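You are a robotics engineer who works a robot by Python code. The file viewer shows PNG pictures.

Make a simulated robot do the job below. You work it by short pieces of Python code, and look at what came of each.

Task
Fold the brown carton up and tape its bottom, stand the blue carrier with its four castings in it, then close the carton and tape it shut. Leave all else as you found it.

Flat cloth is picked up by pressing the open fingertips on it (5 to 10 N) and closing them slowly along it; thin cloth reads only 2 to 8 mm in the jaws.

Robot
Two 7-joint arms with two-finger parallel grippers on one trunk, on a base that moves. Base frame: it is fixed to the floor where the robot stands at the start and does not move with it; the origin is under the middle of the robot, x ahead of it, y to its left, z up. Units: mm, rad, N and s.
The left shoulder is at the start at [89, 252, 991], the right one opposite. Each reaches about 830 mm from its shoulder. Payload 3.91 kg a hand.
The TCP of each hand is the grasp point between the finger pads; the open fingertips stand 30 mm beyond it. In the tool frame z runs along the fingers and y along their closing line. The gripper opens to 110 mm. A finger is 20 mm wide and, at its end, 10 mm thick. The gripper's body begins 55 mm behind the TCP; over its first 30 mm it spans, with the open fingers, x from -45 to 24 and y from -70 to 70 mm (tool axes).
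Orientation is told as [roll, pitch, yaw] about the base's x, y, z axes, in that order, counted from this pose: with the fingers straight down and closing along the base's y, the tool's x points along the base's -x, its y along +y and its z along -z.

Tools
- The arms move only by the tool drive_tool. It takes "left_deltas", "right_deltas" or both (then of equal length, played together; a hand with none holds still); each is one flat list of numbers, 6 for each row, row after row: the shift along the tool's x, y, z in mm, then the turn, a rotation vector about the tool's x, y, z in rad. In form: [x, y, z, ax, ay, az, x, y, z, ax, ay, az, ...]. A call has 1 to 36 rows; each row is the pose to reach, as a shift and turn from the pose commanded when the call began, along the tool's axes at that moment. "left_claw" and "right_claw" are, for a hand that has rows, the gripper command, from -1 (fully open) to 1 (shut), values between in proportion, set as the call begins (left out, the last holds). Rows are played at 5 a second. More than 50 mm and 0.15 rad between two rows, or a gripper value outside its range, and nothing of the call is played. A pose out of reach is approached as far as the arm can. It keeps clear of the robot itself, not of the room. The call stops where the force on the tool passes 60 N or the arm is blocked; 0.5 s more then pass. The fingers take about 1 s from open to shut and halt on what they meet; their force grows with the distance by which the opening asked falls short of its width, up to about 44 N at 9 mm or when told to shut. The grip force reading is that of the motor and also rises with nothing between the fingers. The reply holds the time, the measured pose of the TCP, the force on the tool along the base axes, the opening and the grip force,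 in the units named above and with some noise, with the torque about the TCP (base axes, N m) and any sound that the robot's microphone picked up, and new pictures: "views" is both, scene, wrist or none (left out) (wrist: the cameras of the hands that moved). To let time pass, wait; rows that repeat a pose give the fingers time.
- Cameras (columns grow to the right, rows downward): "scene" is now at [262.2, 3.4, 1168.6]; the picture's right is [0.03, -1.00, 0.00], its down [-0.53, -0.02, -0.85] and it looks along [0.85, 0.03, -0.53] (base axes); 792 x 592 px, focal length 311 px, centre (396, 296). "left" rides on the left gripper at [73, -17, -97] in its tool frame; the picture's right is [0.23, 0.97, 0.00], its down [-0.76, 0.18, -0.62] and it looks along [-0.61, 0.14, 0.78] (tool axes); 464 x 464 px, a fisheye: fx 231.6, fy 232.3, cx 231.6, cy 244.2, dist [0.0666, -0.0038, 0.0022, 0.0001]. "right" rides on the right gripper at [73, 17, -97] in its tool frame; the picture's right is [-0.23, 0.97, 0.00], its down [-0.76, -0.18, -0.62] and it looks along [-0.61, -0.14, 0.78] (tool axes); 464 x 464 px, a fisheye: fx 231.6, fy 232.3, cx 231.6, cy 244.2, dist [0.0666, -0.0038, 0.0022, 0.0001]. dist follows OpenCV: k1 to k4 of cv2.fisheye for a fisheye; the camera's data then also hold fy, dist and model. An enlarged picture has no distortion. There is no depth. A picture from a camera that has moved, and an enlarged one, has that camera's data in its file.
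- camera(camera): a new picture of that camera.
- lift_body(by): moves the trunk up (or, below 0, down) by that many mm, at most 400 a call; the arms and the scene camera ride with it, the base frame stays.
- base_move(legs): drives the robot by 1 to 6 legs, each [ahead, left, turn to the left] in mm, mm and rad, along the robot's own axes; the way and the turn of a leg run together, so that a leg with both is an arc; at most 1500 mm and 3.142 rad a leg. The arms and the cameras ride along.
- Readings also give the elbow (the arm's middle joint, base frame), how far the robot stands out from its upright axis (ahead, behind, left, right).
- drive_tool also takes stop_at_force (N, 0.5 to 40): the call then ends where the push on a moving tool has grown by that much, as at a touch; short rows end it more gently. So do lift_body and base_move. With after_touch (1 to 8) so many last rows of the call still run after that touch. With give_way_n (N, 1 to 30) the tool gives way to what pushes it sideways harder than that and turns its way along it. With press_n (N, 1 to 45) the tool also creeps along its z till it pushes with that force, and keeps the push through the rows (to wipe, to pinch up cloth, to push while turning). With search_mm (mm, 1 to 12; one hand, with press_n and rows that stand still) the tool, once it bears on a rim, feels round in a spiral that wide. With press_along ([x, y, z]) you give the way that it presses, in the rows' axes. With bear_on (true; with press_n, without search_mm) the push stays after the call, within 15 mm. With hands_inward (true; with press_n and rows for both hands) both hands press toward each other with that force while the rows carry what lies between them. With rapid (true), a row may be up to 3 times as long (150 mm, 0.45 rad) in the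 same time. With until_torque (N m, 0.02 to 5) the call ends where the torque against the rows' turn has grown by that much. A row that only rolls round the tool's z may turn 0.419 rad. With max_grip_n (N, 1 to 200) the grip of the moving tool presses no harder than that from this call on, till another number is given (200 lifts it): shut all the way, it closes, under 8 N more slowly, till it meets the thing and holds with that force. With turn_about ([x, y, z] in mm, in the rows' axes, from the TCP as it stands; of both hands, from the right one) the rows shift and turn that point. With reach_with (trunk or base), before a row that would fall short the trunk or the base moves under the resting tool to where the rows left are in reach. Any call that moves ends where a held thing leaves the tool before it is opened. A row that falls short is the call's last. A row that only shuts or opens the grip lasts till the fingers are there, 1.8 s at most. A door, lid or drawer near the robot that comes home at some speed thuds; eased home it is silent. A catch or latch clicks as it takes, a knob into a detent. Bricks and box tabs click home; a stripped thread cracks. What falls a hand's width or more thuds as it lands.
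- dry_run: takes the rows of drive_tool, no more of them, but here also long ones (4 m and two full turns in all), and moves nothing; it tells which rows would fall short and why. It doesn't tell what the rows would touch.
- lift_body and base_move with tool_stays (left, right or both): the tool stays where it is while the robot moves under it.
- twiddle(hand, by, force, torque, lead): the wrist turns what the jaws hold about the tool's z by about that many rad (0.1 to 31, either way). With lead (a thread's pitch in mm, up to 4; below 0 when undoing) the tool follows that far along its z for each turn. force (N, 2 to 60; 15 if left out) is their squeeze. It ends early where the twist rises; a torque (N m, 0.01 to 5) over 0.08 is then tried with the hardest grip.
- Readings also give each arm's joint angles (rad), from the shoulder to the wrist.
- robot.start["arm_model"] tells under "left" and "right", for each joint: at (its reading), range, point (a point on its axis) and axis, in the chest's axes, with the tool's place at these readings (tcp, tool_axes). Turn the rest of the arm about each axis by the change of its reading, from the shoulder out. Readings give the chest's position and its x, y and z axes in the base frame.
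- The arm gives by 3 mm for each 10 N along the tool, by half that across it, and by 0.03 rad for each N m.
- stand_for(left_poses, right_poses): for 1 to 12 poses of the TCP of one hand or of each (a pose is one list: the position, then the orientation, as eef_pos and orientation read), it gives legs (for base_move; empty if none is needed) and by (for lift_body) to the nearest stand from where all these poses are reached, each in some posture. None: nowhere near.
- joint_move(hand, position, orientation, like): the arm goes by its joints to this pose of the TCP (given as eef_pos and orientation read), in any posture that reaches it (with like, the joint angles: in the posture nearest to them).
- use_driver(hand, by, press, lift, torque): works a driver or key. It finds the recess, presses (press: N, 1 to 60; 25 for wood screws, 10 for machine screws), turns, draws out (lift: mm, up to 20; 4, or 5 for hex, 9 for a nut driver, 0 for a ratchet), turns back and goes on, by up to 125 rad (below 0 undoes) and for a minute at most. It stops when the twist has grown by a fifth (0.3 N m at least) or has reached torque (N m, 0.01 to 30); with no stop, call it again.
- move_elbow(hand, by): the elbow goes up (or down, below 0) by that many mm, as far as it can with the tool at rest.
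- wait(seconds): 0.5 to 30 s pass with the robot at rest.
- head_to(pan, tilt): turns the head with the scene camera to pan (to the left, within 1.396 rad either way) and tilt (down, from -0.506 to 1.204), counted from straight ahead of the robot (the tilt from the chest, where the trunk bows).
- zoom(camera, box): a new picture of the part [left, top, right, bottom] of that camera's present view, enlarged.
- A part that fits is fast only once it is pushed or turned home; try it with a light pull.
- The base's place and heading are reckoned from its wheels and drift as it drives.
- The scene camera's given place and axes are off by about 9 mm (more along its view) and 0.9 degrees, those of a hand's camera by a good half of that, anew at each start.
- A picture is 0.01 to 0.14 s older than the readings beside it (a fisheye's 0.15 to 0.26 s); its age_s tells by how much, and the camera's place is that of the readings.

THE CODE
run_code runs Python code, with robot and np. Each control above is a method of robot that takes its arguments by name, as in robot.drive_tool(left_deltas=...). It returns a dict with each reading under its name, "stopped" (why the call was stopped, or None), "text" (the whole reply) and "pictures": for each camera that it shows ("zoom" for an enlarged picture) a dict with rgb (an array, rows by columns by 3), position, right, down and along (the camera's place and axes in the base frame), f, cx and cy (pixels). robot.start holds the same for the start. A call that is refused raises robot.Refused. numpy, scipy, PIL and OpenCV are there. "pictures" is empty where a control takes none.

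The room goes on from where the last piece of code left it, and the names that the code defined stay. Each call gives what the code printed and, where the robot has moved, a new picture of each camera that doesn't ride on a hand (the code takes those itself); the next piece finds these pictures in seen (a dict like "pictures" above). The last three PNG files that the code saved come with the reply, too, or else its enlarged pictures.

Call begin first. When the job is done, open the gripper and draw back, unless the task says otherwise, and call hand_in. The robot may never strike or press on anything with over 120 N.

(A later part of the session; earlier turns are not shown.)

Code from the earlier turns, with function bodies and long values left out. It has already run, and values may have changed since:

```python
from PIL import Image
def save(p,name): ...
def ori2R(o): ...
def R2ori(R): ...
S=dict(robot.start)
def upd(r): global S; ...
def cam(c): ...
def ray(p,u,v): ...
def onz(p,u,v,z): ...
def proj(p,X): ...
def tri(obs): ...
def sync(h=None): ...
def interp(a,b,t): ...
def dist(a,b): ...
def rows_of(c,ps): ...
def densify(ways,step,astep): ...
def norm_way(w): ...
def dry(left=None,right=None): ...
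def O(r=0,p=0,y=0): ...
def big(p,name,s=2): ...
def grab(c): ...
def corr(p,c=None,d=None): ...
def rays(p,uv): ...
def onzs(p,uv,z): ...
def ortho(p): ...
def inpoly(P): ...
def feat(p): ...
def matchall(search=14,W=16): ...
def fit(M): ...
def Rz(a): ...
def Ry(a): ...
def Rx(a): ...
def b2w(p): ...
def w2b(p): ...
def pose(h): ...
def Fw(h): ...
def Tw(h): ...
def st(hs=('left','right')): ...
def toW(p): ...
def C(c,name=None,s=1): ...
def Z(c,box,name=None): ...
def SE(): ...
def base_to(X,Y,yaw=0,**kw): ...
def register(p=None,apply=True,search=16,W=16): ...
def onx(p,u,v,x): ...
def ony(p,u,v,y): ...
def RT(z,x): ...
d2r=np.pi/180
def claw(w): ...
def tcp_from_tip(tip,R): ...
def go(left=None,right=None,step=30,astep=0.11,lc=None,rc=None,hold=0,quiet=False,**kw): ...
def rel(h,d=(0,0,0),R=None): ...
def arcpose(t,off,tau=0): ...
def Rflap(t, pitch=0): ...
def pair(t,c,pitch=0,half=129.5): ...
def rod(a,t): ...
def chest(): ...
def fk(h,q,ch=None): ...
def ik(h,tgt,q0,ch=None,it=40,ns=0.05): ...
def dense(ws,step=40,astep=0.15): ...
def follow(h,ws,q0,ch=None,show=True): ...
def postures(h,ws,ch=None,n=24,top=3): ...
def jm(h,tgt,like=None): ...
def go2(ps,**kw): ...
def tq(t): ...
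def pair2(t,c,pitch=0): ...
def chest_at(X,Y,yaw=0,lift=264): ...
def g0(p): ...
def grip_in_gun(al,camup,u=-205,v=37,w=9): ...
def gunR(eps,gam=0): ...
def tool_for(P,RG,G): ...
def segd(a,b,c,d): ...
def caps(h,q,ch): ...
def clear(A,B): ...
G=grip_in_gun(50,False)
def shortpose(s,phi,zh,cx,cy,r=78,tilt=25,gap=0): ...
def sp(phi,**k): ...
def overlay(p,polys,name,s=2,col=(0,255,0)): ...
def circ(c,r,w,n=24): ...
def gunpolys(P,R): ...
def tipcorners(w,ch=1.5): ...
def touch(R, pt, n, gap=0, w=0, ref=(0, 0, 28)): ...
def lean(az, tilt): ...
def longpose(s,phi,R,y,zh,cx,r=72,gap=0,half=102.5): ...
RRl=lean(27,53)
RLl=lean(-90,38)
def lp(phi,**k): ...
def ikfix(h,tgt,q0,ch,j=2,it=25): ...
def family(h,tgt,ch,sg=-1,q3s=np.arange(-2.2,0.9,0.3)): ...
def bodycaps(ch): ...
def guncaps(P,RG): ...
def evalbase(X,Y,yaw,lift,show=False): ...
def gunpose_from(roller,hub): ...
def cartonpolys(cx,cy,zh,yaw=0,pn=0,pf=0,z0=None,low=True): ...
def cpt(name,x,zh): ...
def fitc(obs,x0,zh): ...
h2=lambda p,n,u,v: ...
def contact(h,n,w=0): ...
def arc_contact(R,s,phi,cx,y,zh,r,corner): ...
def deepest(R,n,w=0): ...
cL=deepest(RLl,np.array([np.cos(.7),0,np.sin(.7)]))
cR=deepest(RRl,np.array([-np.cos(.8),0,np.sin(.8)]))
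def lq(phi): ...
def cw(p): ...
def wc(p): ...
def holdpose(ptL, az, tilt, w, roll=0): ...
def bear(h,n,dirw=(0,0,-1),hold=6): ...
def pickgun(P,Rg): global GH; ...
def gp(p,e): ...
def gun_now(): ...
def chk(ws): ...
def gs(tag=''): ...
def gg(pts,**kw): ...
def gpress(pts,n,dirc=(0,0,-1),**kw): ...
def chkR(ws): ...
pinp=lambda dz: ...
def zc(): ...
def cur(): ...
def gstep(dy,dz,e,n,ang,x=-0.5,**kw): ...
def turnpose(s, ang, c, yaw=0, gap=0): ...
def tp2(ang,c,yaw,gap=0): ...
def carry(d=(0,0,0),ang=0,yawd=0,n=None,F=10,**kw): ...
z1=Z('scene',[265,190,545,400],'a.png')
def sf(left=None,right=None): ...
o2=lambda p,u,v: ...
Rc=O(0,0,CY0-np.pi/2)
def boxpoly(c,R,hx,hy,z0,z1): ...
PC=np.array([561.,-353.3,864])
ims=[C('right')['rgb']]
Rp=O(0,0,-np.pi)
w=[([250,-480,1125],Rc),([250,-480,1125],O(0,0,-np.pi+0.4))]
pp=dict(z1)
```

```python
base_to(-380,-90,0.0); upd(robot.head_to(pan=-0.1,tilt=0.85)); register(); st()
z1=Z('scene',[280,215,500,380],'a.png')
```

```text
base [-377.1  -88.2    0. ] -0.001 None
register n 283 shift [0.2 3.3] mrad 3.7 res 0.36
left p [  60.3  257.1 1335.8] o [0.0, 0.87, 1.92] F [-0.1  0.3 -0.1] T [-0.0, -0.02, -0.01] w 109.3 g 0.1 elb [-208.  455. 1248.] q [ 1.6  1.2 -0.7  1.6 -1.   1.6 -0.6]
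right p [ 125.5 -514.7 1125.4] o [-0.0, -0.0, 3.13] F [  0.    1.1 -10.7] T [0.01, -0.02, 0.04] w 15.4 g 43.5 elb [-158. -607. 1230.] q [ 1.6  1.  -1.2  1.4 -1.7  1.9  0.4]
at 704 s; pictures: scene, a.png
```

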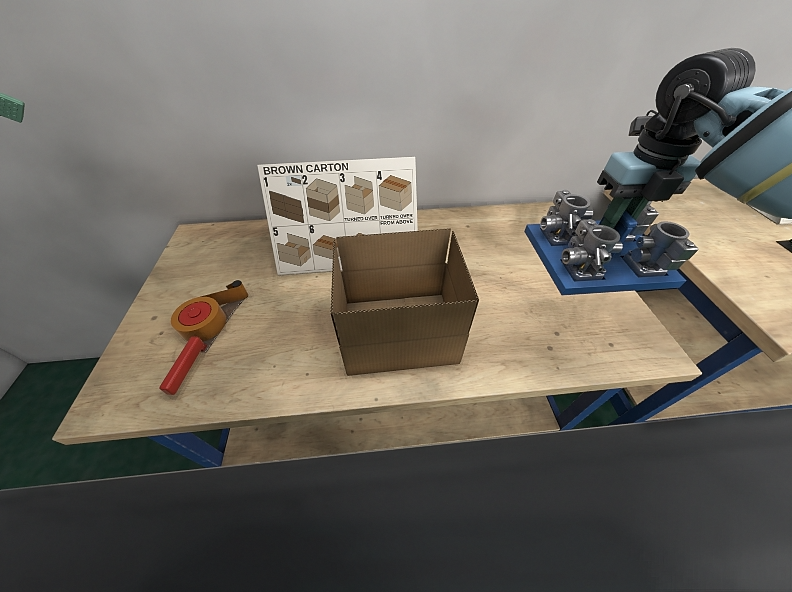

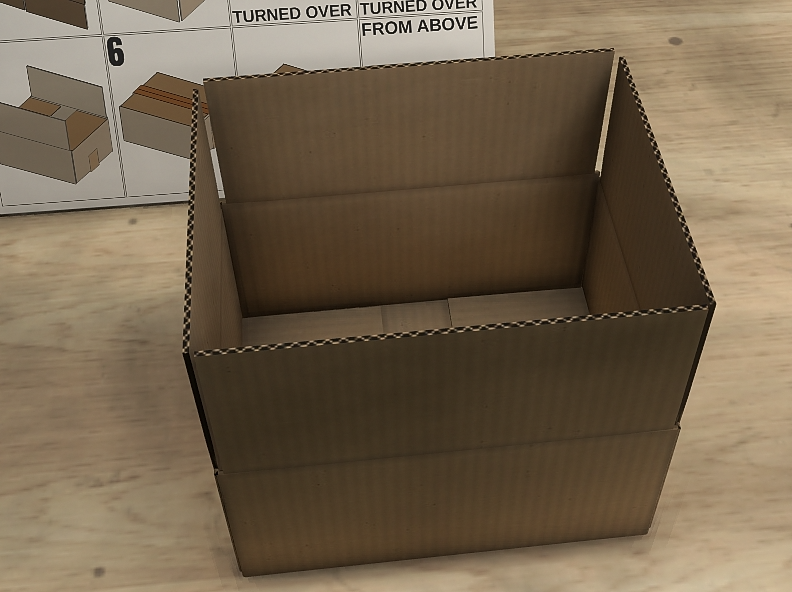

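```python
for n,(u,v,z) in dict(nb1=(243,577,780),nb2=(648,534,780),nc1=(215,472,905),nc2=(681,427,905),fc1=(221,202,905),fc2=(600,172,905),nt1=(195,354,1009),nt2=(706,307,1009),ft1=(204,80,1009),ft2=(614,49,1009),lt1=(186,350,1006),lt2=(195,92,1006),rt1=(713,302,1006),rt2=(622,59,1006)).items(): print(n,onz(z1,u,v,z))
print(onx(z1,215,472,onz(z1,243,577,780)[0]),onx(z1,195,354,onz(z1,243,577,780)[0]))
w=[([167,-149,1122],Rp),([167,-149,1000],Rp),([167,-149,868],Rp)]
dry(right=w)
go(right=w[0],step=10,hold=2)
C('right','b.png',2)
```

```text
nb1 [ 63.6 -18.5 780. ]
nb2 [  66.  -281.2  780. ]
nc1 [ 63.6 -18.4 905. ]
nc2 [  65.2 -280.8  905. ]
fc1 [276.3 -19.3 905. ]
fc2 [ 277.5 -279.6  905. ]
nt1 [  64.6  -23.5 1009. ]
nt2 [  67.  -275.5 1009. ]
ft1 [ 274.7  -23.4 1009. ]
ft2 [ 277.5 -275.8 1009. ]
lt1 [  69.9  -18.5 1006. ]
lt2 [ 267.6  -17.7 1006. ]
rt1 [  72.2 -281.1 1006. ]
rt2 [ 270.9 -279.8 1006. ]
[ 63.6 -18.4 905. ] [  63.6  -23.7 1010.2]
every row is in reach
right p [ 167.3 -148.9 1120. ] o [-0.0, 0.0, 3.14] F [  0.    0.2 -10.1] T [-0.01, -0.05, 0.0] w 15.4 g 44.1 elb [ -32. -378. 1252.] q [ 1.8  0.2 -1.4  1.1 -1.7  1.8  1. ]
at 713 s; pictures: scene, b.png
```

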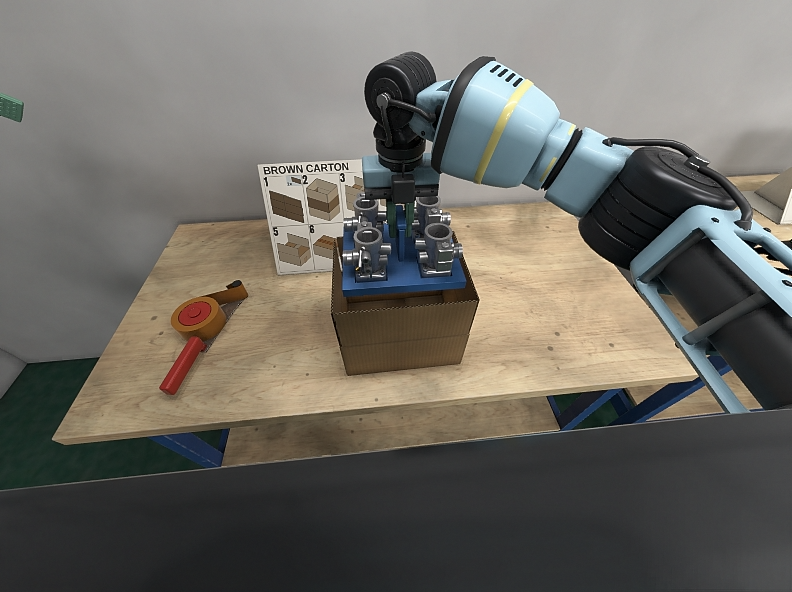

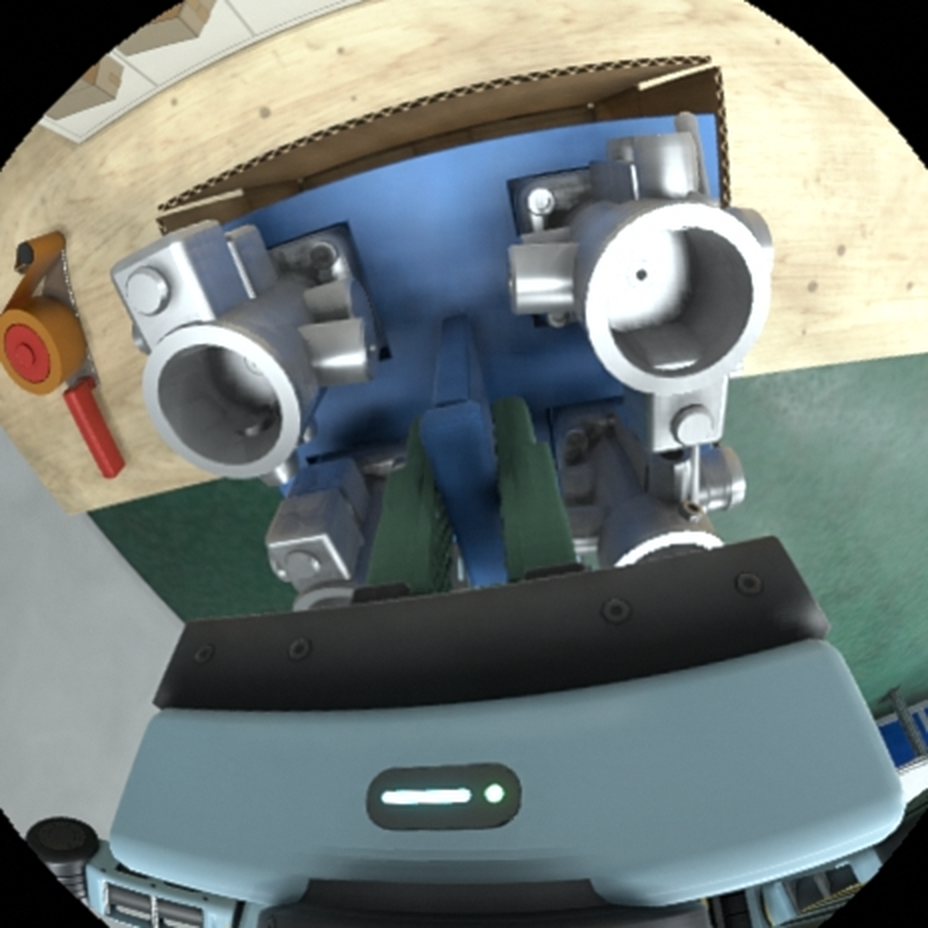

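```python
Rp=O(0,0,-np.pi+0.008)
go(right=([165.5,-149.6,1115],Rp),step=4,quiet=True)
r=go(right=([165.5,-149.6,1040],Rp),step=5,stop_at_force=4)
Z('scene',[300,190,520,355],'a.png')
if not r['stopped']: r=go(right=([165.5,-149.6,935],Rp),step=5,stop_at_force=4)
C('right','b.png',2)
```

```text
right p [ 167.3 -147.8 1038. ] o [-0.0, 0.0, -3.14] F [  0.1   0.6 -11.7] T [0.01, -0.03, 0.0] w 15.4 g 43.3 elb [ -34. -384. 1207.] q [ 1.6  0.2 -1.4  1.2 -1.7  1.6  1. ]
right p [ 166.2 -148.3  934. ] o [-0.0, 0.0, -3.14] F [ -0.6  -0.8 -10.9] T [-0.02, -0.01, -0.01] w 15.4 g 44.1 elb [ -42. -373. 1161.] q [ 1.5  0.2 -1.5  1.1 -1.8  1.5  0.9]
at 723 s; pictures: scene, a.png, b.png
```

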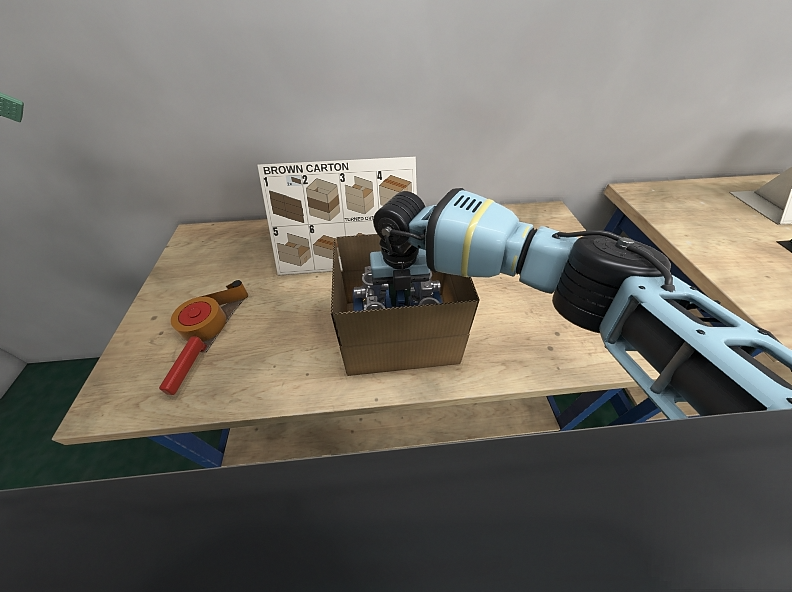

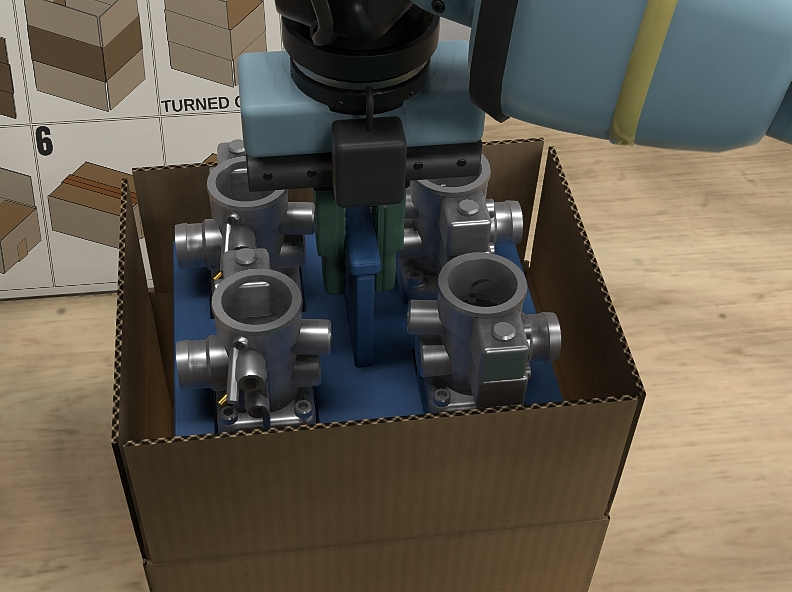

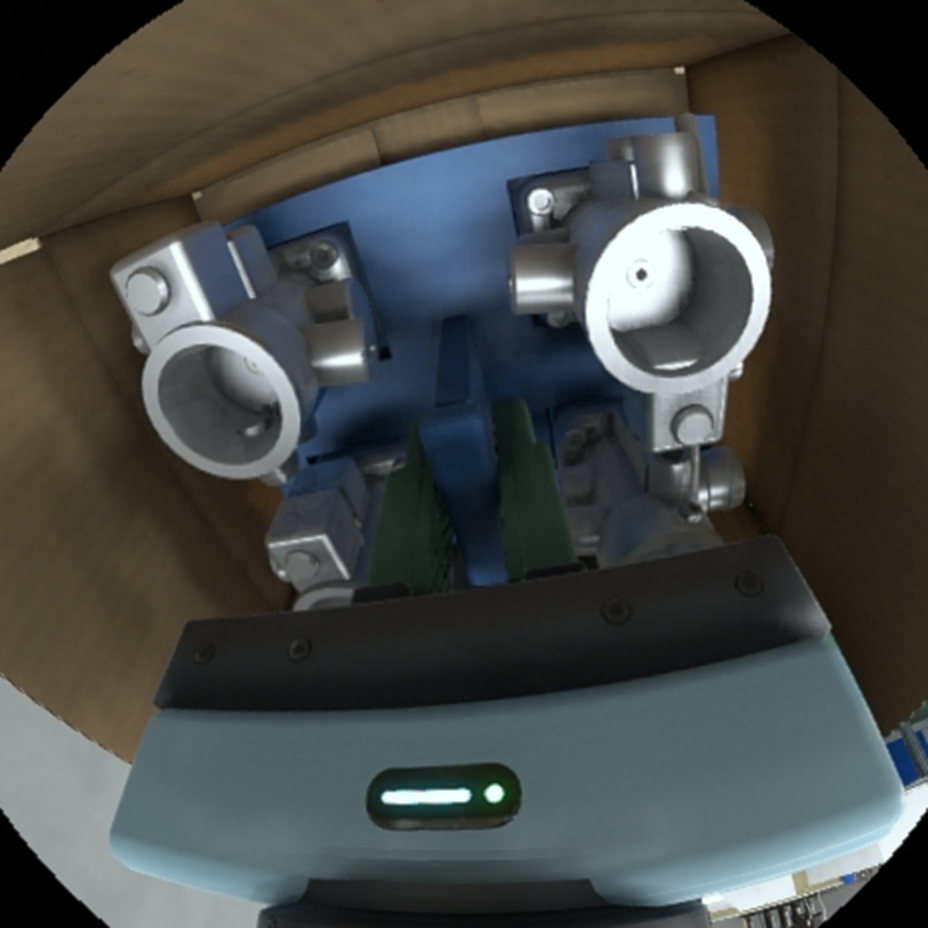

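```python
upd(robot.move_elbow(hand='right',by=70)); upd(robot.wait(seconds=0.5)); sync('right'); st(['right'])
r=go(right=([165.5,-149.6,886],Rp),step=4,stop_at_force=4)
for i in range(12):
    go(right=rel('right',[0,0,-2]),hold=2,quiet=True); print(pose('right')[0],Fw('right'),np.round(Tw('right'),2).tolist())
    if Fw('right')[2]>-1: break
Z('scene',[300,190,520,355],'a.png'); C('right','b.png',2)
```

```text
right p [ 165.1 -149.   935.2] o [-0.0, -0.0, -3.14] F [ -0.2   1.1 -10.7] T [-0.01, -0.01, -0.02] w 15.4 g 44.1 elb [ -33. -363. 1228.] q [ 1.7  0.1 -1.9  1.1 -1.4  1.2  0.9]
right p [ 166.  -150.   885.3] o [-0.0, 0.0, -3.14] F [  0.9   0.2 -11. ] T [-0.04, -0.01, 0.01] w 15.4 g 44.1 elb [ -34. -352. 1194.] q [ 1.6  0.1 -2.   1.  -1.5  1.2  0.9]
[ 166.3 -148.8  882.7] [-0.4  0.6 -9.6] [-0.01, 0.0, 0.02]
[ 166.6 -150.3  881.2] [  0.1  -0.1 -12.1] [-0.0, -0.01, 0.01]
[ 167.  -150.9  880.1] [ -0.2   0.  -11.6] [-0.02, -0.03, 0.0]
[ 166.8 -148.7  876.8] [ -0.   -0.2 -11. ] [0.03, -0.02, 0.01]
[ 166.5 -150.4  875.4] [ -0.4  -0.5 -10.8] [0.01, -0.01, -0.02]
[ 166.8 -149.7  872.8] [-0.1 -0.7 -9.9] [-0.1, -0.01, 0.0]
[ 165.2 -149.3  873.2] [ 0.2  0.7 -5.8] [-0.04, 0.03, 0.06]
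[ 165.2 -149.3  873.1] [ 0.5 -0.6  2.7] [0.08, -0.14, 0.27]
at 734 s; pictures: scene, a.png, b.png
```

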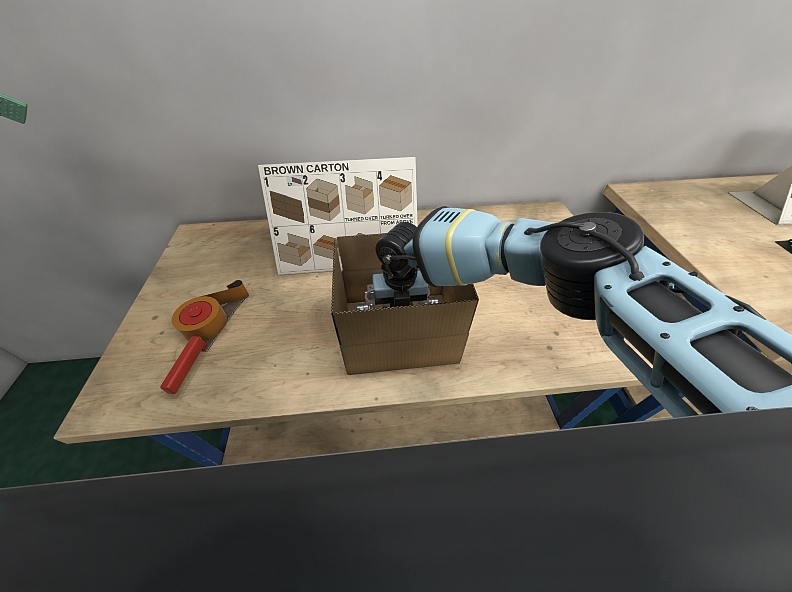

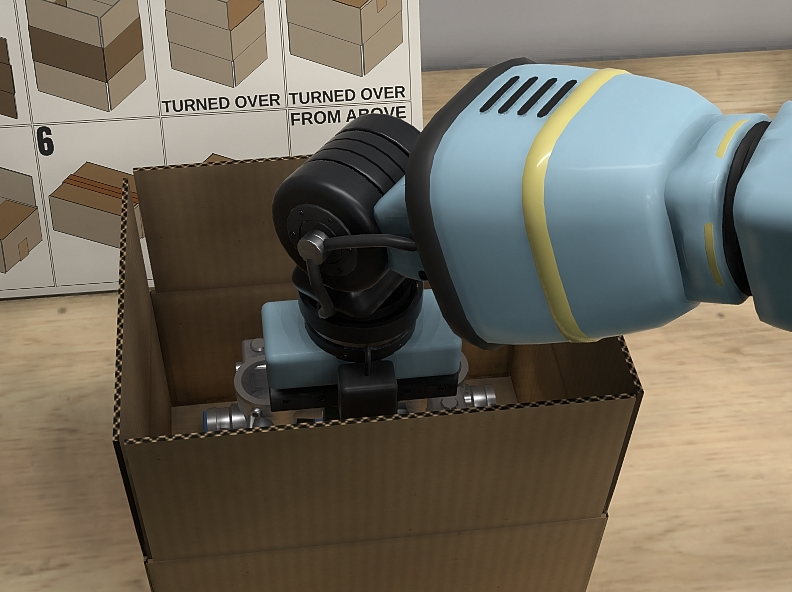

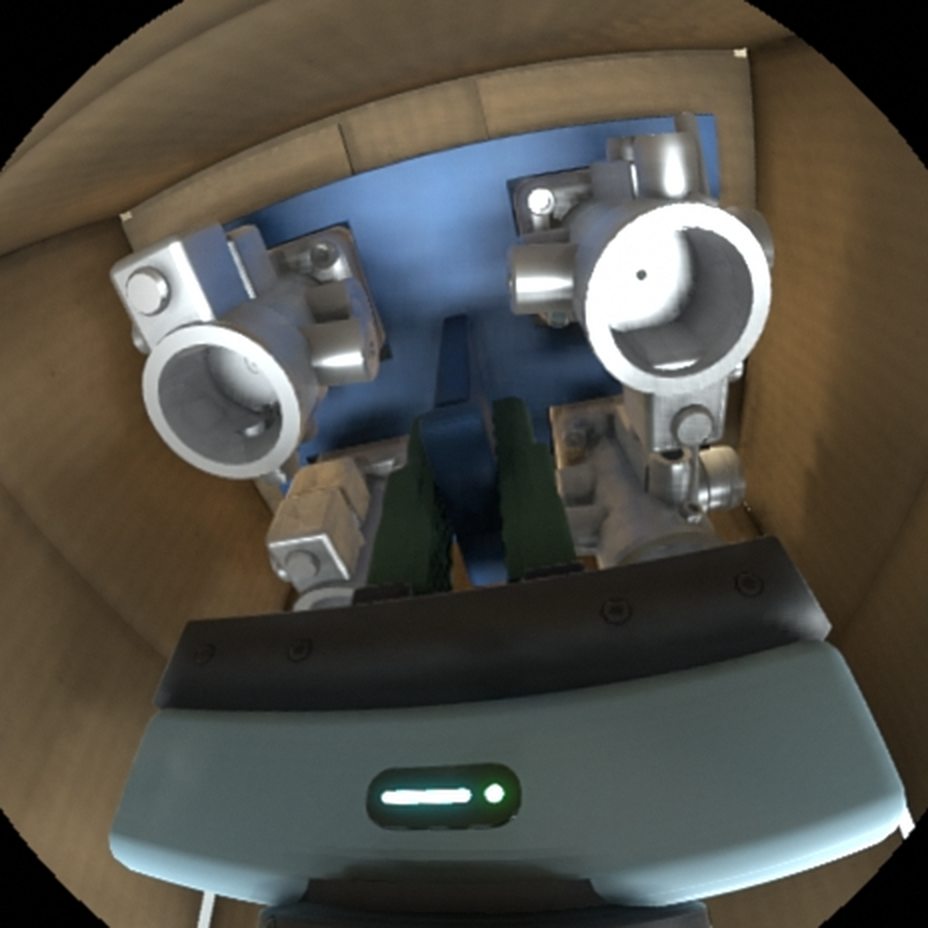

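```python
go(right=rel('right',[0,0,1]),rc=claw(34),hold=4)
r=go(right=([165.5,-149.6,960],Rp),step=5,stop_at_force=5)
go(right=([165.5,-149.6,1090],Rp),step=12,quiet=True)
C('right','b.png',2)
go(right=([150,-430,1130],Rp),step=20)
z1=Z('scene',[300,215,520,380],'a.png')
```

```text
right p [ 167.7 -150.8  870.6] o [-0.0, 0.0, -3.13] F [-0.1 -0.5 -0.1] T [-0.02, -0.01, 0.0] w 34.5 g 0.1 elb [ -37. -343. 1181.] q [ 1.6  0.1 -2.   0.9 -1.5  1.2  0.9]
right p [ 165.3 -148.6  960.2] o [-0.0, 0.0, -3.13] F [-0.4 -0.  -0.2] T [0.01, 0.01, -0.03] w 34.5 g 0.1 elb [ -31. -369. 1241.] q [ 1.8  0.1 -1.9  1.1 -1.4  1.2  0.9]
  off right 4.6 0.002
right p [ 150.9 -430.8 1129.1] o [0.0, -0.0, -3.13] F [-0.7 -0.3  0. ] T [0.0, 0.0, 0.01] w 34.5 g 0.1 elb [-123. -566. 1322.] q [ 2.1  0.8 -1.9  1.4 -1.3  1.5  0.5]
at 747 s; pictures: scene, b.png, a.png
```

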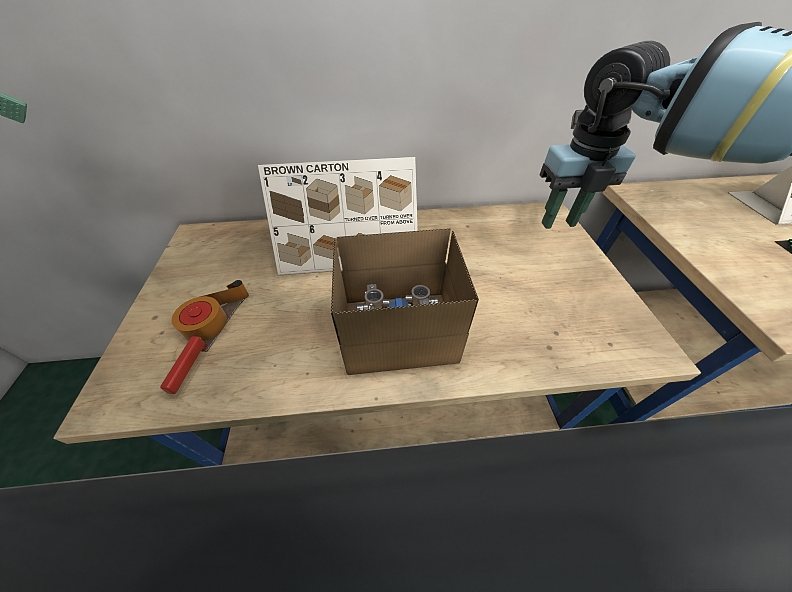

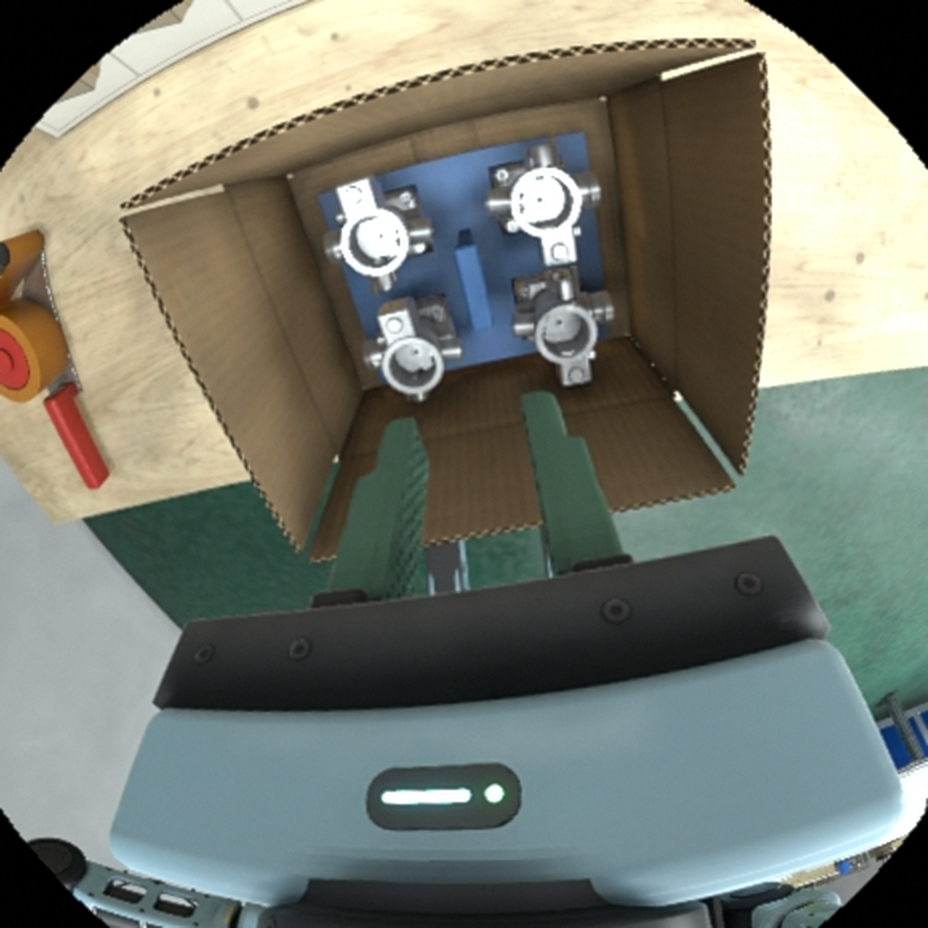

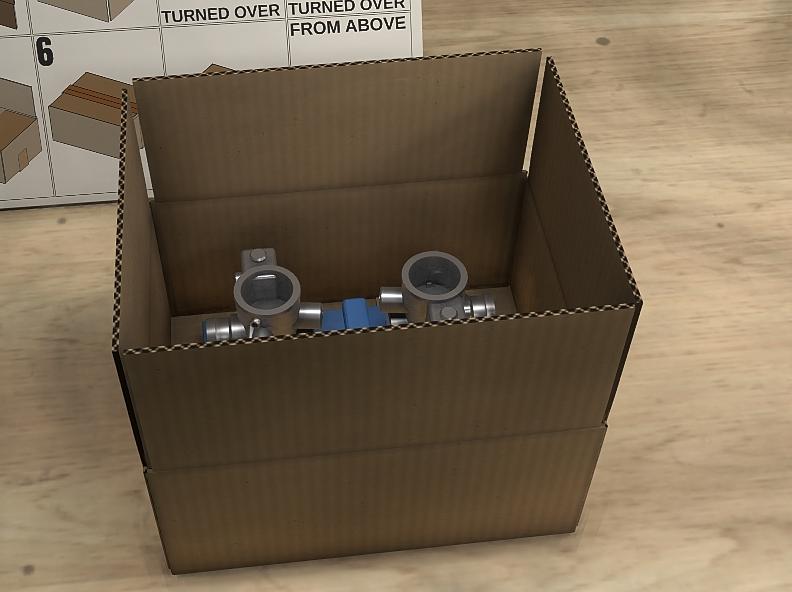

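```python
CF=dict(c=np.array([170.6,-149.6,0]),R=Rz(0.45*d2r)); ZH=904.5; ZT=907.; ZS=902.
def cwp(t): return (cw(t[0]),CF['R']@t[1])
RLs=lean(-90,45); RRs=O(0,0,-np.pi)
def sarc(R,s,phi,x,r,corner,gap=0):
    a=np.array([0,-s*np.sin(phi*d2r),np.cos(phi*d2r)]); n=np.array([0,s*np.cos(phi*d2r),np.sin(phi*d2r)])
    return cwp((np.array([x,s*128,ZS])+r*a+(3+gap)*n-R@np.array(corner,float),R))
def larc(R,s,phi,y,r,corner,gap=0):
    a=np.array([-s*np.sin(phi*d2r),0,np.cos(phi*d2r)]); n=np.array([s*np.cos(phi*d2r),0,np.sin(phi*d2r)])
    return cwp((np.array([s*102.5,y,ZH])+r*a+(3+gap)*n-R@np.array(corner,float),R))
PS2=np.array([335,270,807.]); RS2=Rz(-0.19)
Lp=dict(s0=sarc(RLs,1,0,25,75,[8.5,0,29.7],20),s90=sarc(RLs,1,90,25,75,[-8.5,0,29.7]),f0=larc(RLl,1,0,88,72,cL,25),f90=larc(RLl,1,90,88,72,cL),gun=tool_for(PS2,RS2,G),
        t0=gp([0,-168,ZT-55],92),t1=gp([0,-100,ZT+12],88),t2=gp([0,120,ZT+8],35),t3=gp([0,140,ZT-58],25),t4=gp([0,140,ZT-55],52))
Rp_=dict(s0=sarc(RRs,-1,0,-42,78,[0,45,29],20),s90=sarc(RRs,-1,90,-42,78,[0,45,29]),n0=larc(RRl,-1,0,72,70,cR,30),hold=holdpose(cw([-30,82,ZT]),33,53,110),pin=holdpose(cw([-92,50,ZT]),0,60,110))
for lift in (150,200,240):
  for X,Y,yaw in((-385,-143,-0.28),(-360,-120,-0.2),(-400,-100,-0.3)):
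    ch=chest_at(X,Y,yaw,lift); o={}
    for n,t in Lp.items():
        f=family('left',t,ch); o[n]=(len(f),round(float(f[len(f)//2][0][1]),1) if f else 0)
    print(lift,X,Y,yaw,o,{n:len(family('right',t,ch,sg=1)) for n,t in Rp_.items()})
```

```text
150 -385 -143 -0.28 {'s0': (8, 1.3), 's90': (8, 1.0), 'f0': (8, 0.8), 'f90': (8, 1.0), 'gun': (6, 1.8), 't0': (4, -0.1), 't1': (4, 0.2), 't2': (7, 1.9), 't3': (7, 1.9), 't4': (9, 1.7)} {'s0': 4, 's90': 5, 'n0': 2, 'hold': 5, 'pin': 3}
150 -360 -120 -0.2 {'s0': (8, 1.1), 's90': (8, 0.8), 'f0': (8, 0.6), 'f90': (7, 0.9), 'gun': (7, 1.8), 't0': (3, -0.3), 't1': (3, 0.0), 't2': (9, 1.7), 't3': (8, 1.8), 't4': (0, 0)} {'s0': 4, 's90': 4, 'n0': 2, 'hold': 5, 'pin': 2}
150 -400 -100 -0.3 {'s0': (8, 1.2), 's90': (8, 0.9), 'f0': (8, 0.7), 'f90': (8, 0.9), 'gun': (7, 1.8), 't0': (5, -0.2), 't1': (4, 0.1), 't2': (8, 1.8), 't3': (7, 1.8), 't4': (8, 1.6)} {'s0': 4, 's90': 5, 'n0': 4, 'hold': 5, 'pin': 2}
200 -385 -143 -0.28 {'s0': (8, 1.2), 's90': (9, 0.9), 'f0': (9, 0.7), 'f90': (8, 0.9), 'gun': (8, 1.7), 't0': (5, -0.1), 't1': (4, 0.2), 't2': (8, 1.8), 't3': (8, 1.7), 't4': (9, 1.6)} {'s0': 4, 's90': 4, 'n0': 3, 'hold': 5, 'pin': 2}
200 -360 -120 -0.2 {'s0': (8, 1.0), 's90': (8, 0.7), 'f0': (8, 0.6), 'f90': (8, 0.8), 'gun': (9, 1.6), 't0': (3, -0.3), 't1': (4, 0.0), 't2': (9, 1.6), 't3': (10, 1.6), 't4': (10, 1.4)} {'s0': 4, 's90': 5, 'n0': 3, 'hold': 4, 'pin': 2}
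200 -400 -100 -0.3 {'s0': (8, 1.1), 's90': (9, 0.8), 'f0': (11, 0.5), 'f90': (8, 0.8), 'gun': (9, 1.6), 't0': (5, -0.2), 't1': (6, 0.1), 't2': (9, 1.7), 't3': (9, 1.6), 't4': (10, 1.5)} {'s0': 5, 's90': 5, 'n0': 3, 'hold': 6, 'pin': 3}
240 -385 -143 -0.28 {'s0': (9, 1.1), 's90': (9, 0.8), 'f0': (11, 0.5), 'f90': (9, 0.8), 'gun': (11, 1.5), 't0': (5, -0.1), 't1': (6, 0.2), 't2': (9, 1.7), 't3': (10, 1.6), 't4': (11, 1.5)} {'s0': 5, 's90': 1, 'n0': 2, 'hold': 5, 'pin': 1}
240 -360 -120 -0.2 {'s0': (8, 1.0), 's90': (9, 0.7), 'f0': (11, 0.4), 'f90': (9, 0.7), 'gun': (11, 1.4), 't0': (3, -0.3), 't1': (6, -0.0), 't2': (11, 1.5), 't3': (10, 1.4), 't4': (9, 1.3)} {'s0': 5, 's90': 6, 'n0': 2, 'hold': 4, 'pin': 3}
240 -400 -100 -0.3 {'s0': (9, 1.0), 's90': (10, 0.6), 'f0': (11, 0.4), 'f90': (10, 0.6), 'gun': (11, 1.4), 't0': (4, -0.3), 't1': (6, 0.1), 't2': (11, 1.5), 't3': (9, 1.5), 't4': (10, 1.3)} {'s0': 6, 's90': 3, 'n0': 3, 'hold': 6, 'pin': 2}
at 747 s; pictures: none, as the robot has not moved
```

```python
base_to(-390,-110,-0.26); upd(robot.lift_body(by=-35)); upd(robot.head_to(pan=0.22,tilt=0.8)); upd(robot.wait(seconds=0.5)); register(); sync(); st(); print(chest()[0])
tL=(Lp['s0'][0]+[-30,80,130],Lp['s0'][1]); tR=(Rp_['s0'][0]+[0,-160,130],Rp_['s0'][1]); print(tL[0],tR[0])
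for h,t in(('left',tL),('right',tR)):
    q0=np.array(S[h+'_joint angles'])
    for q,m in family(h,t,chest(),sg=-1):
        P=np.array([fk(h,q0+(q-q0)*u)[0] for u in np.linspace(0,1,11)])
        print(h,q,round(m,2),P.min(0).round(),P.max(0).round())
```

```text
base [-390.5 -112.1    0. ] -0.263 None
register n 440 shift [ 0.  -0.7] mrad -0.0 res 0.3
left p [ 121.1  117.6 1300.5] o [0.01, 0.87, 1.67] F [ 0.9  0.8 -0.7] T [-0.02, 0.01, -0.03] w 109.3 g 0.0 elb [ -64.  367. 1186.] q [ 1.6  1.1 -0.4  1.7 -1.1  1.7 -0.5]
right p [  38.3 -573.3 1094.6] o [0.01, -0.0, 2.89] F [-0.  -0.1  0. ] T [0.02, 0.04, -0.03] w 34.5 g 0.1 elb [-250. -656. 1218.] q [ 1.9  0.9 -1.4  1.5 -1.6  1.8  0.6]
[-372.6 -117.9 1216.9]
[ 164.2  108.6 1122. ] [ 129.4 -415.9 1139. ]
left [ 2.5  1.3 -2.2  1.7  2.4 -1.1  2. ] 0.37 [  87.   31. 1122.] [ 312.  117. 1477.]
left [ 2.3  1.3 -1.9  1.7  2.3 -1.2  2.1] 0.52 [  91.   44. 1122.] [ 314.  117. 1479.]
left [ 2.   1.3 -1.6  1.7  2.3 -1.2  2.1] 0.59 [  95.   52. 1122.] [ 316.  121. 1480.]
left [ 1.8  1.3 -1.3  1.7  2.2 -1.3  2.2] 0.66 [  98.   58. 1122.] [ 318.  133. 1481.]
left [ 1.5  1.3 -1.   1.7  2.1 -1.3  2.2] 0.68 [ 102.   63. 1122.] [ 320.  145. 1482.]
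left [ 1.3  1.2 -0.7  1.7  2.  -1.4  2.3] 0.59 [ 105.   67. 1122.] [ 322.  159. 1485.]
left [ 1.1  1.1 -0.4  1.7  1.9 -1.6  2.3] 0.46 [ 108.   69. 1122.] [ 326.  173. 1492.]
left [ 1.   0.9 -0.1  1.7  1.7 -1.8  2.4] 0.23 [ 111.   68. 1122.] [ 332.  189. 1507.]
right [ 2.4  0.3 -2.2  1.2  2.2 -1.4 -2.7] 0.26 [  36. -573. 1096.] [ 291. -338. 1294.]
right [ 2.3  0.4 -1.9  1.2  2.  -1.5 -2.7] 0.34 [  36. -573. 1096.] [ 293. -359. 1317.]
right [ 2.1  0.4 -1.6  1.2  1.7 -1.7 -2.6] 0.3 [  36. -573. 1096.] [ 293. -370. 1338.]
right [ 2.   0.4 -1.3  1.2  1.5 -1.9 -2.6] 0.14 [  36. -573. 1096.] [ 293. -375. 1358.]
at 752 s; pictures: scene
```

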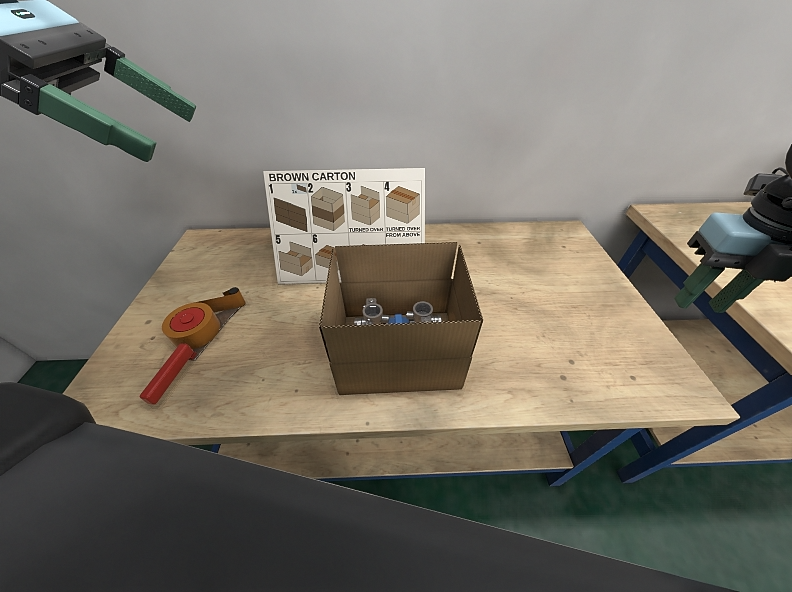

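```python
zg4=Z('scene',[115,275,285,410],'a.png'); z1=Z('scene',[285,230,515,402],'b.png')
for h,t,q in(('left',tL,[1.5,1.3,-1.0,1.7,2.1,-1.3,2.2]),('right',tR,[2.2,0.4,-1.7,1.2,1.8,-1.6,-2.6])):
    try: jm(h,t,q)
    except robot.Refused as e: print(h,'refused',e)
```

```text
left p [ 165.1  108.  1122.7] o [-0.0, 0.79, 1.57] F [0.  0.5 0.1] T [0.0, -0.03, 0.01] w 109.3 g 0.0 elb [ -97.  392. 1179.] q [ 1.5  1.3 -0.9  1.7  2.1 -1.4  2.2]
right p [ 129.4 -416.5 1138.1] o [-0.0, 0.0, -3.13] F [-0.1 -0.2 -0.8] T [-0.02, -0.02, -0.01] w 34.5 g 0.2 elb [-150. -547. 1290.] q [ 2.1  0.4 -1.6  1.2  1.8 -1.7 -2.6]
at 765 s; pictures: scene, a.png, b.png
```

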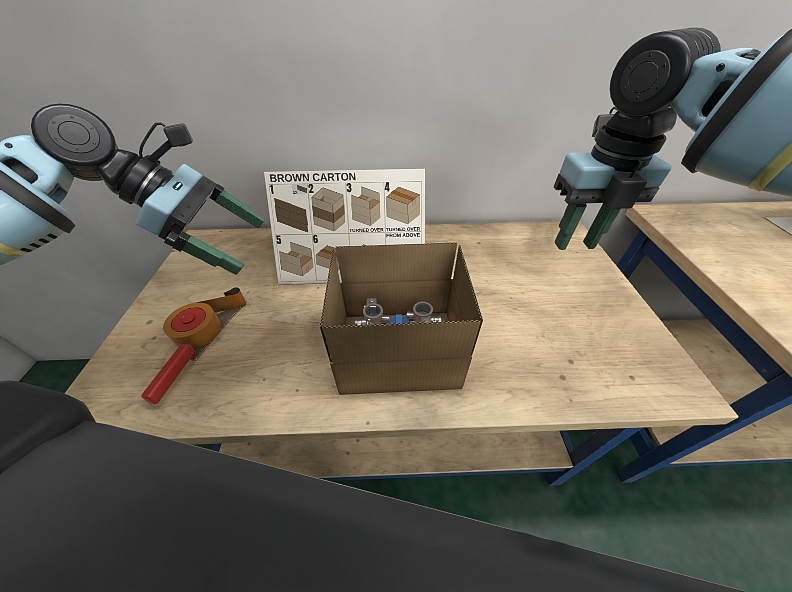

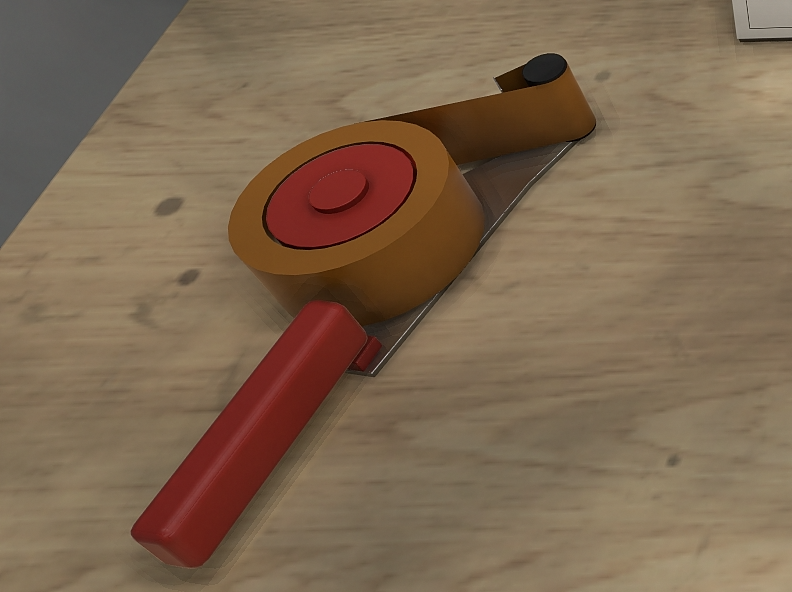

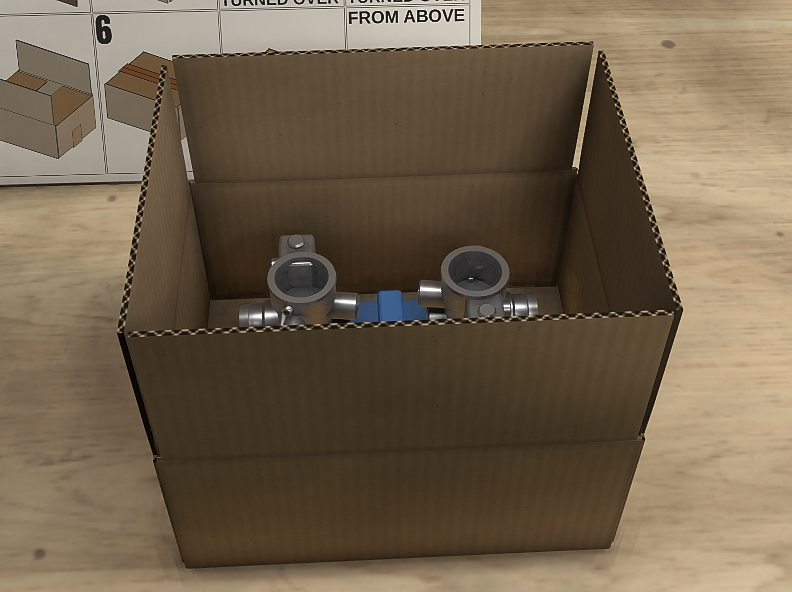

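```python
PS2,RS2=gunpose_from(onz(zg4,545,68,832),onz(zg4,338,188,836.2)); print(PS2)
cs=np.array([onz(z1,u,v,905) for u,v in((153,459),(645,438),(578,168),(188,181))]); cc=cs.mean(0); d=(cs[0]-cs[1]+cs[3]-cs[2]); yaw=np.arctan2(-d[0],d[1]); print(cs,cc,yaw/d2r)
CF=dict(c=np.array([cc[0],cc[1],0]),R=Rz(yaw))
def sL(phi,gap=0): return sarc(RLs,1,phi,25,90,[8.5,0,29.7],gap) if phi<45 else sarc(RLs,1,phi,25,73-2*(phi-45)/45,[-8.5,0,29.7],gap)
def sR(phi,gap=0): return sarc(RRs,-1,phi,-42,80-3*phi/90,[0,45.5,29.5],gap)
a=sL(0,20); b=sR(0,12)
dry(left=[a,sL(45),sL(90)],right=[b,sR(45),sR(90)])
go(left=[(a[0]+[0,30,50],a[1]),a],right=[(b[0]+[0,0,90],b[1]),b],lc=1,rc=claw(90),step=12)
go(left=sL(0,3),right=sR(0,2),step=5,quiet=True)
go(left=[sL(p) for p in range(0,61,5)],step=6); st(['right'])
go(left=[sL(p) for p in range(65,91,5)],right=[sR(p) for p in range(0,26,5)],step=6,hold=2)
C('right','b.png',2)
```

```text
len 121.28605887674637 yaw -0.1864190930685199
[336.3 268.7 807. ]
[[  63.2  -17.6  905. ]
 [  65.4 -280.   905. ]
 [ 278.2 -279.3  905. ]
 [ 276.8  -17.4  905. ]] [ 170.9 -148.6  905. ] 0.3947269126612008
every row is in reach
left p [ 194.1   32.2 1005.8] o [-0.0, 0.79, 1.58] F [0.5 0.5 0.1] T [-0.02, 0.02, 0.01] w 0.1 g 31.8 elb [ -56.  347. 1129.] q [ 1.3  1.1 -1.   1.6  1.9 -1.1  2.2]
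right p [ 129.6 -245.  1013.3] o [0.0, -0.0, -3.13] F [-0.6 -0.5 -0.2] T [0.04, -0.01, 0.0] w 89.7 g 0.0 elb [ -96. -456. 1229.] q [ 1.9  0.1 -1.7  1.2  1.7 -1.5 -2.3]
left p [195.6 -65.5 970.6] o [0.01, 0.79, 1.59] F [0.5 2.1 3.7] T [0.03, -0.02, 0.02] w 0.1 g 31.8 elb [ -21.  289. 1105.] q [ 1.4  0.8 -1.1  1.6  1.8 -1.   2.3]
right p [ 130.4 -235.6 1012.3] o [0.0, -0.0, -3.13] F [-0.1  0.3  0.9] T [-0.03, 0.01, 0.01] w 90.0 g 0.3 elb [ -93. -449. 1230.] q [ 1.9  0.1 -1.7  1.2  1.7 -1.5 -2.3]
left p [195.1 -79.9 934. ] o [0.01, 0.79, 1.58] F [ 0.5 -1.9  2.7] T [-0.1, 0.02, 0.02] w 0.1 g 31.7 elb [ -23.  274. 1086.] q [ 1.3  0.8 -1.1  1.5  1.8 -1.   2.3]
right p [ 129.3 -201.1 1005. ] o [0.01, -0.0, -3.14] F [ 0.9 -3.7  1.2] T [-0.15, -0.01, 0.0] w 90.0 g 2.3 elb [ -87. -418. 1231.] q [ 1.9 -0.  -1.7  1.1  1.7 -1.5 -2.3]
at 781 s; pictures: scene, b.png
```

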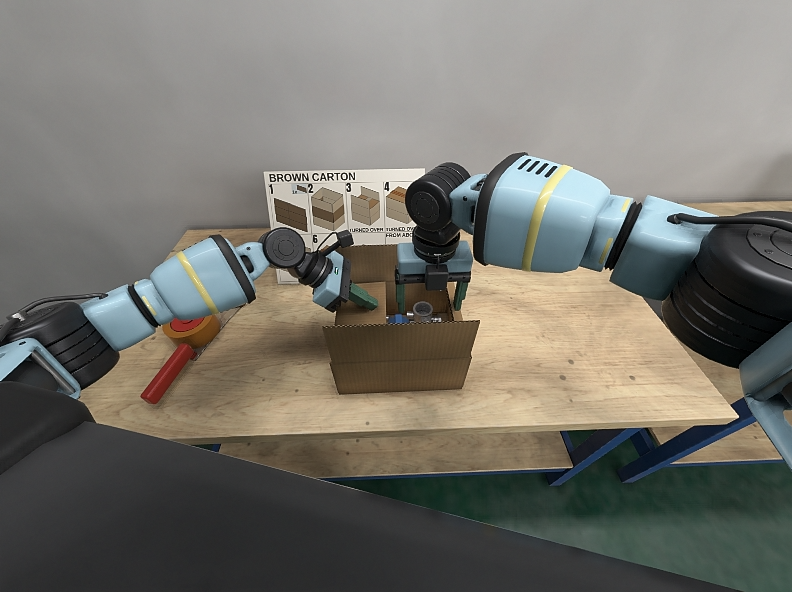

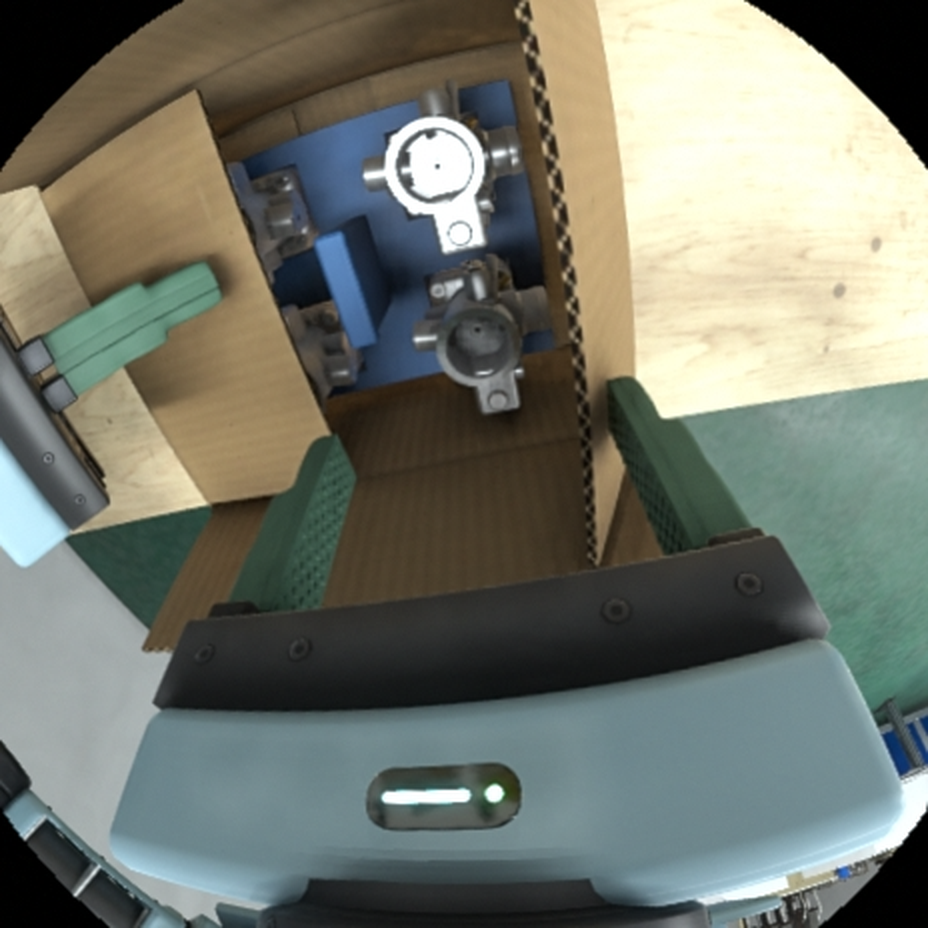

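```python
q,_,_,_=ik('right',sR(90),S['right_joint angles']); print(clear(caps('right',q,chest()),caps('left',S['left_joint angles'],chest())))
go(right=[sR(p) for p in range(30,86,5)],step=6,hold=1); st(['left'])
go(right=[sR(90),sR(94)],left=[sL(92),sL(94)],step=3,hold=2)
C('right','b.png',2); C('left','a.png',2)
```

```text
(28, 'body', 'body')
right p [ 127.6 -153.6  943.2] o [0.0, 0.0, -3.13] F [-0.6  1.1  2.9] T [-0.13, -0.01, 0.04] w 89.6 g 0.1 elb [ -84. -369. 1189.] q [ 1.8 -0.2 -1.8  1.   1.6 -1.4 -2.3]
left p [194.3 -77.7 933.5] o [0.01, 0.79, 1.59] F [-0.1 -2.3  1.7] T [-0.09, 0.01, -0.05] w 0.1 g 32.2 elb [ -21.  279. 1085.] q [ 1.3  0.8 -1.1  1.5  1.8 -1.   2.3]
left p [194.5 -77.3 928.6] o [0.01, 0.79, 1.59] F [ 1.9 -0.2  2.4] T [-0.06, 0.03, 0.02] w 0.1 g 31.7 elb [ -22.  275. 1085.] q [ 1.3  0.8 -1.1  1.5  1.8 -1.   2.3]
right p [ 128.2 -152.7  931.6] o [0.0, 0.0, -3.13] F [0.7 1.4 2.8] T [-0.11, -0.02, 0.02] w 89.6 g 0.0 elb [ -87. -368. 1182.] q [ 1.8 -0.2 -1.8  1.   1.6 -1.4 -2.3]
at 789 s; pictures: scene, b.png, a.png
```

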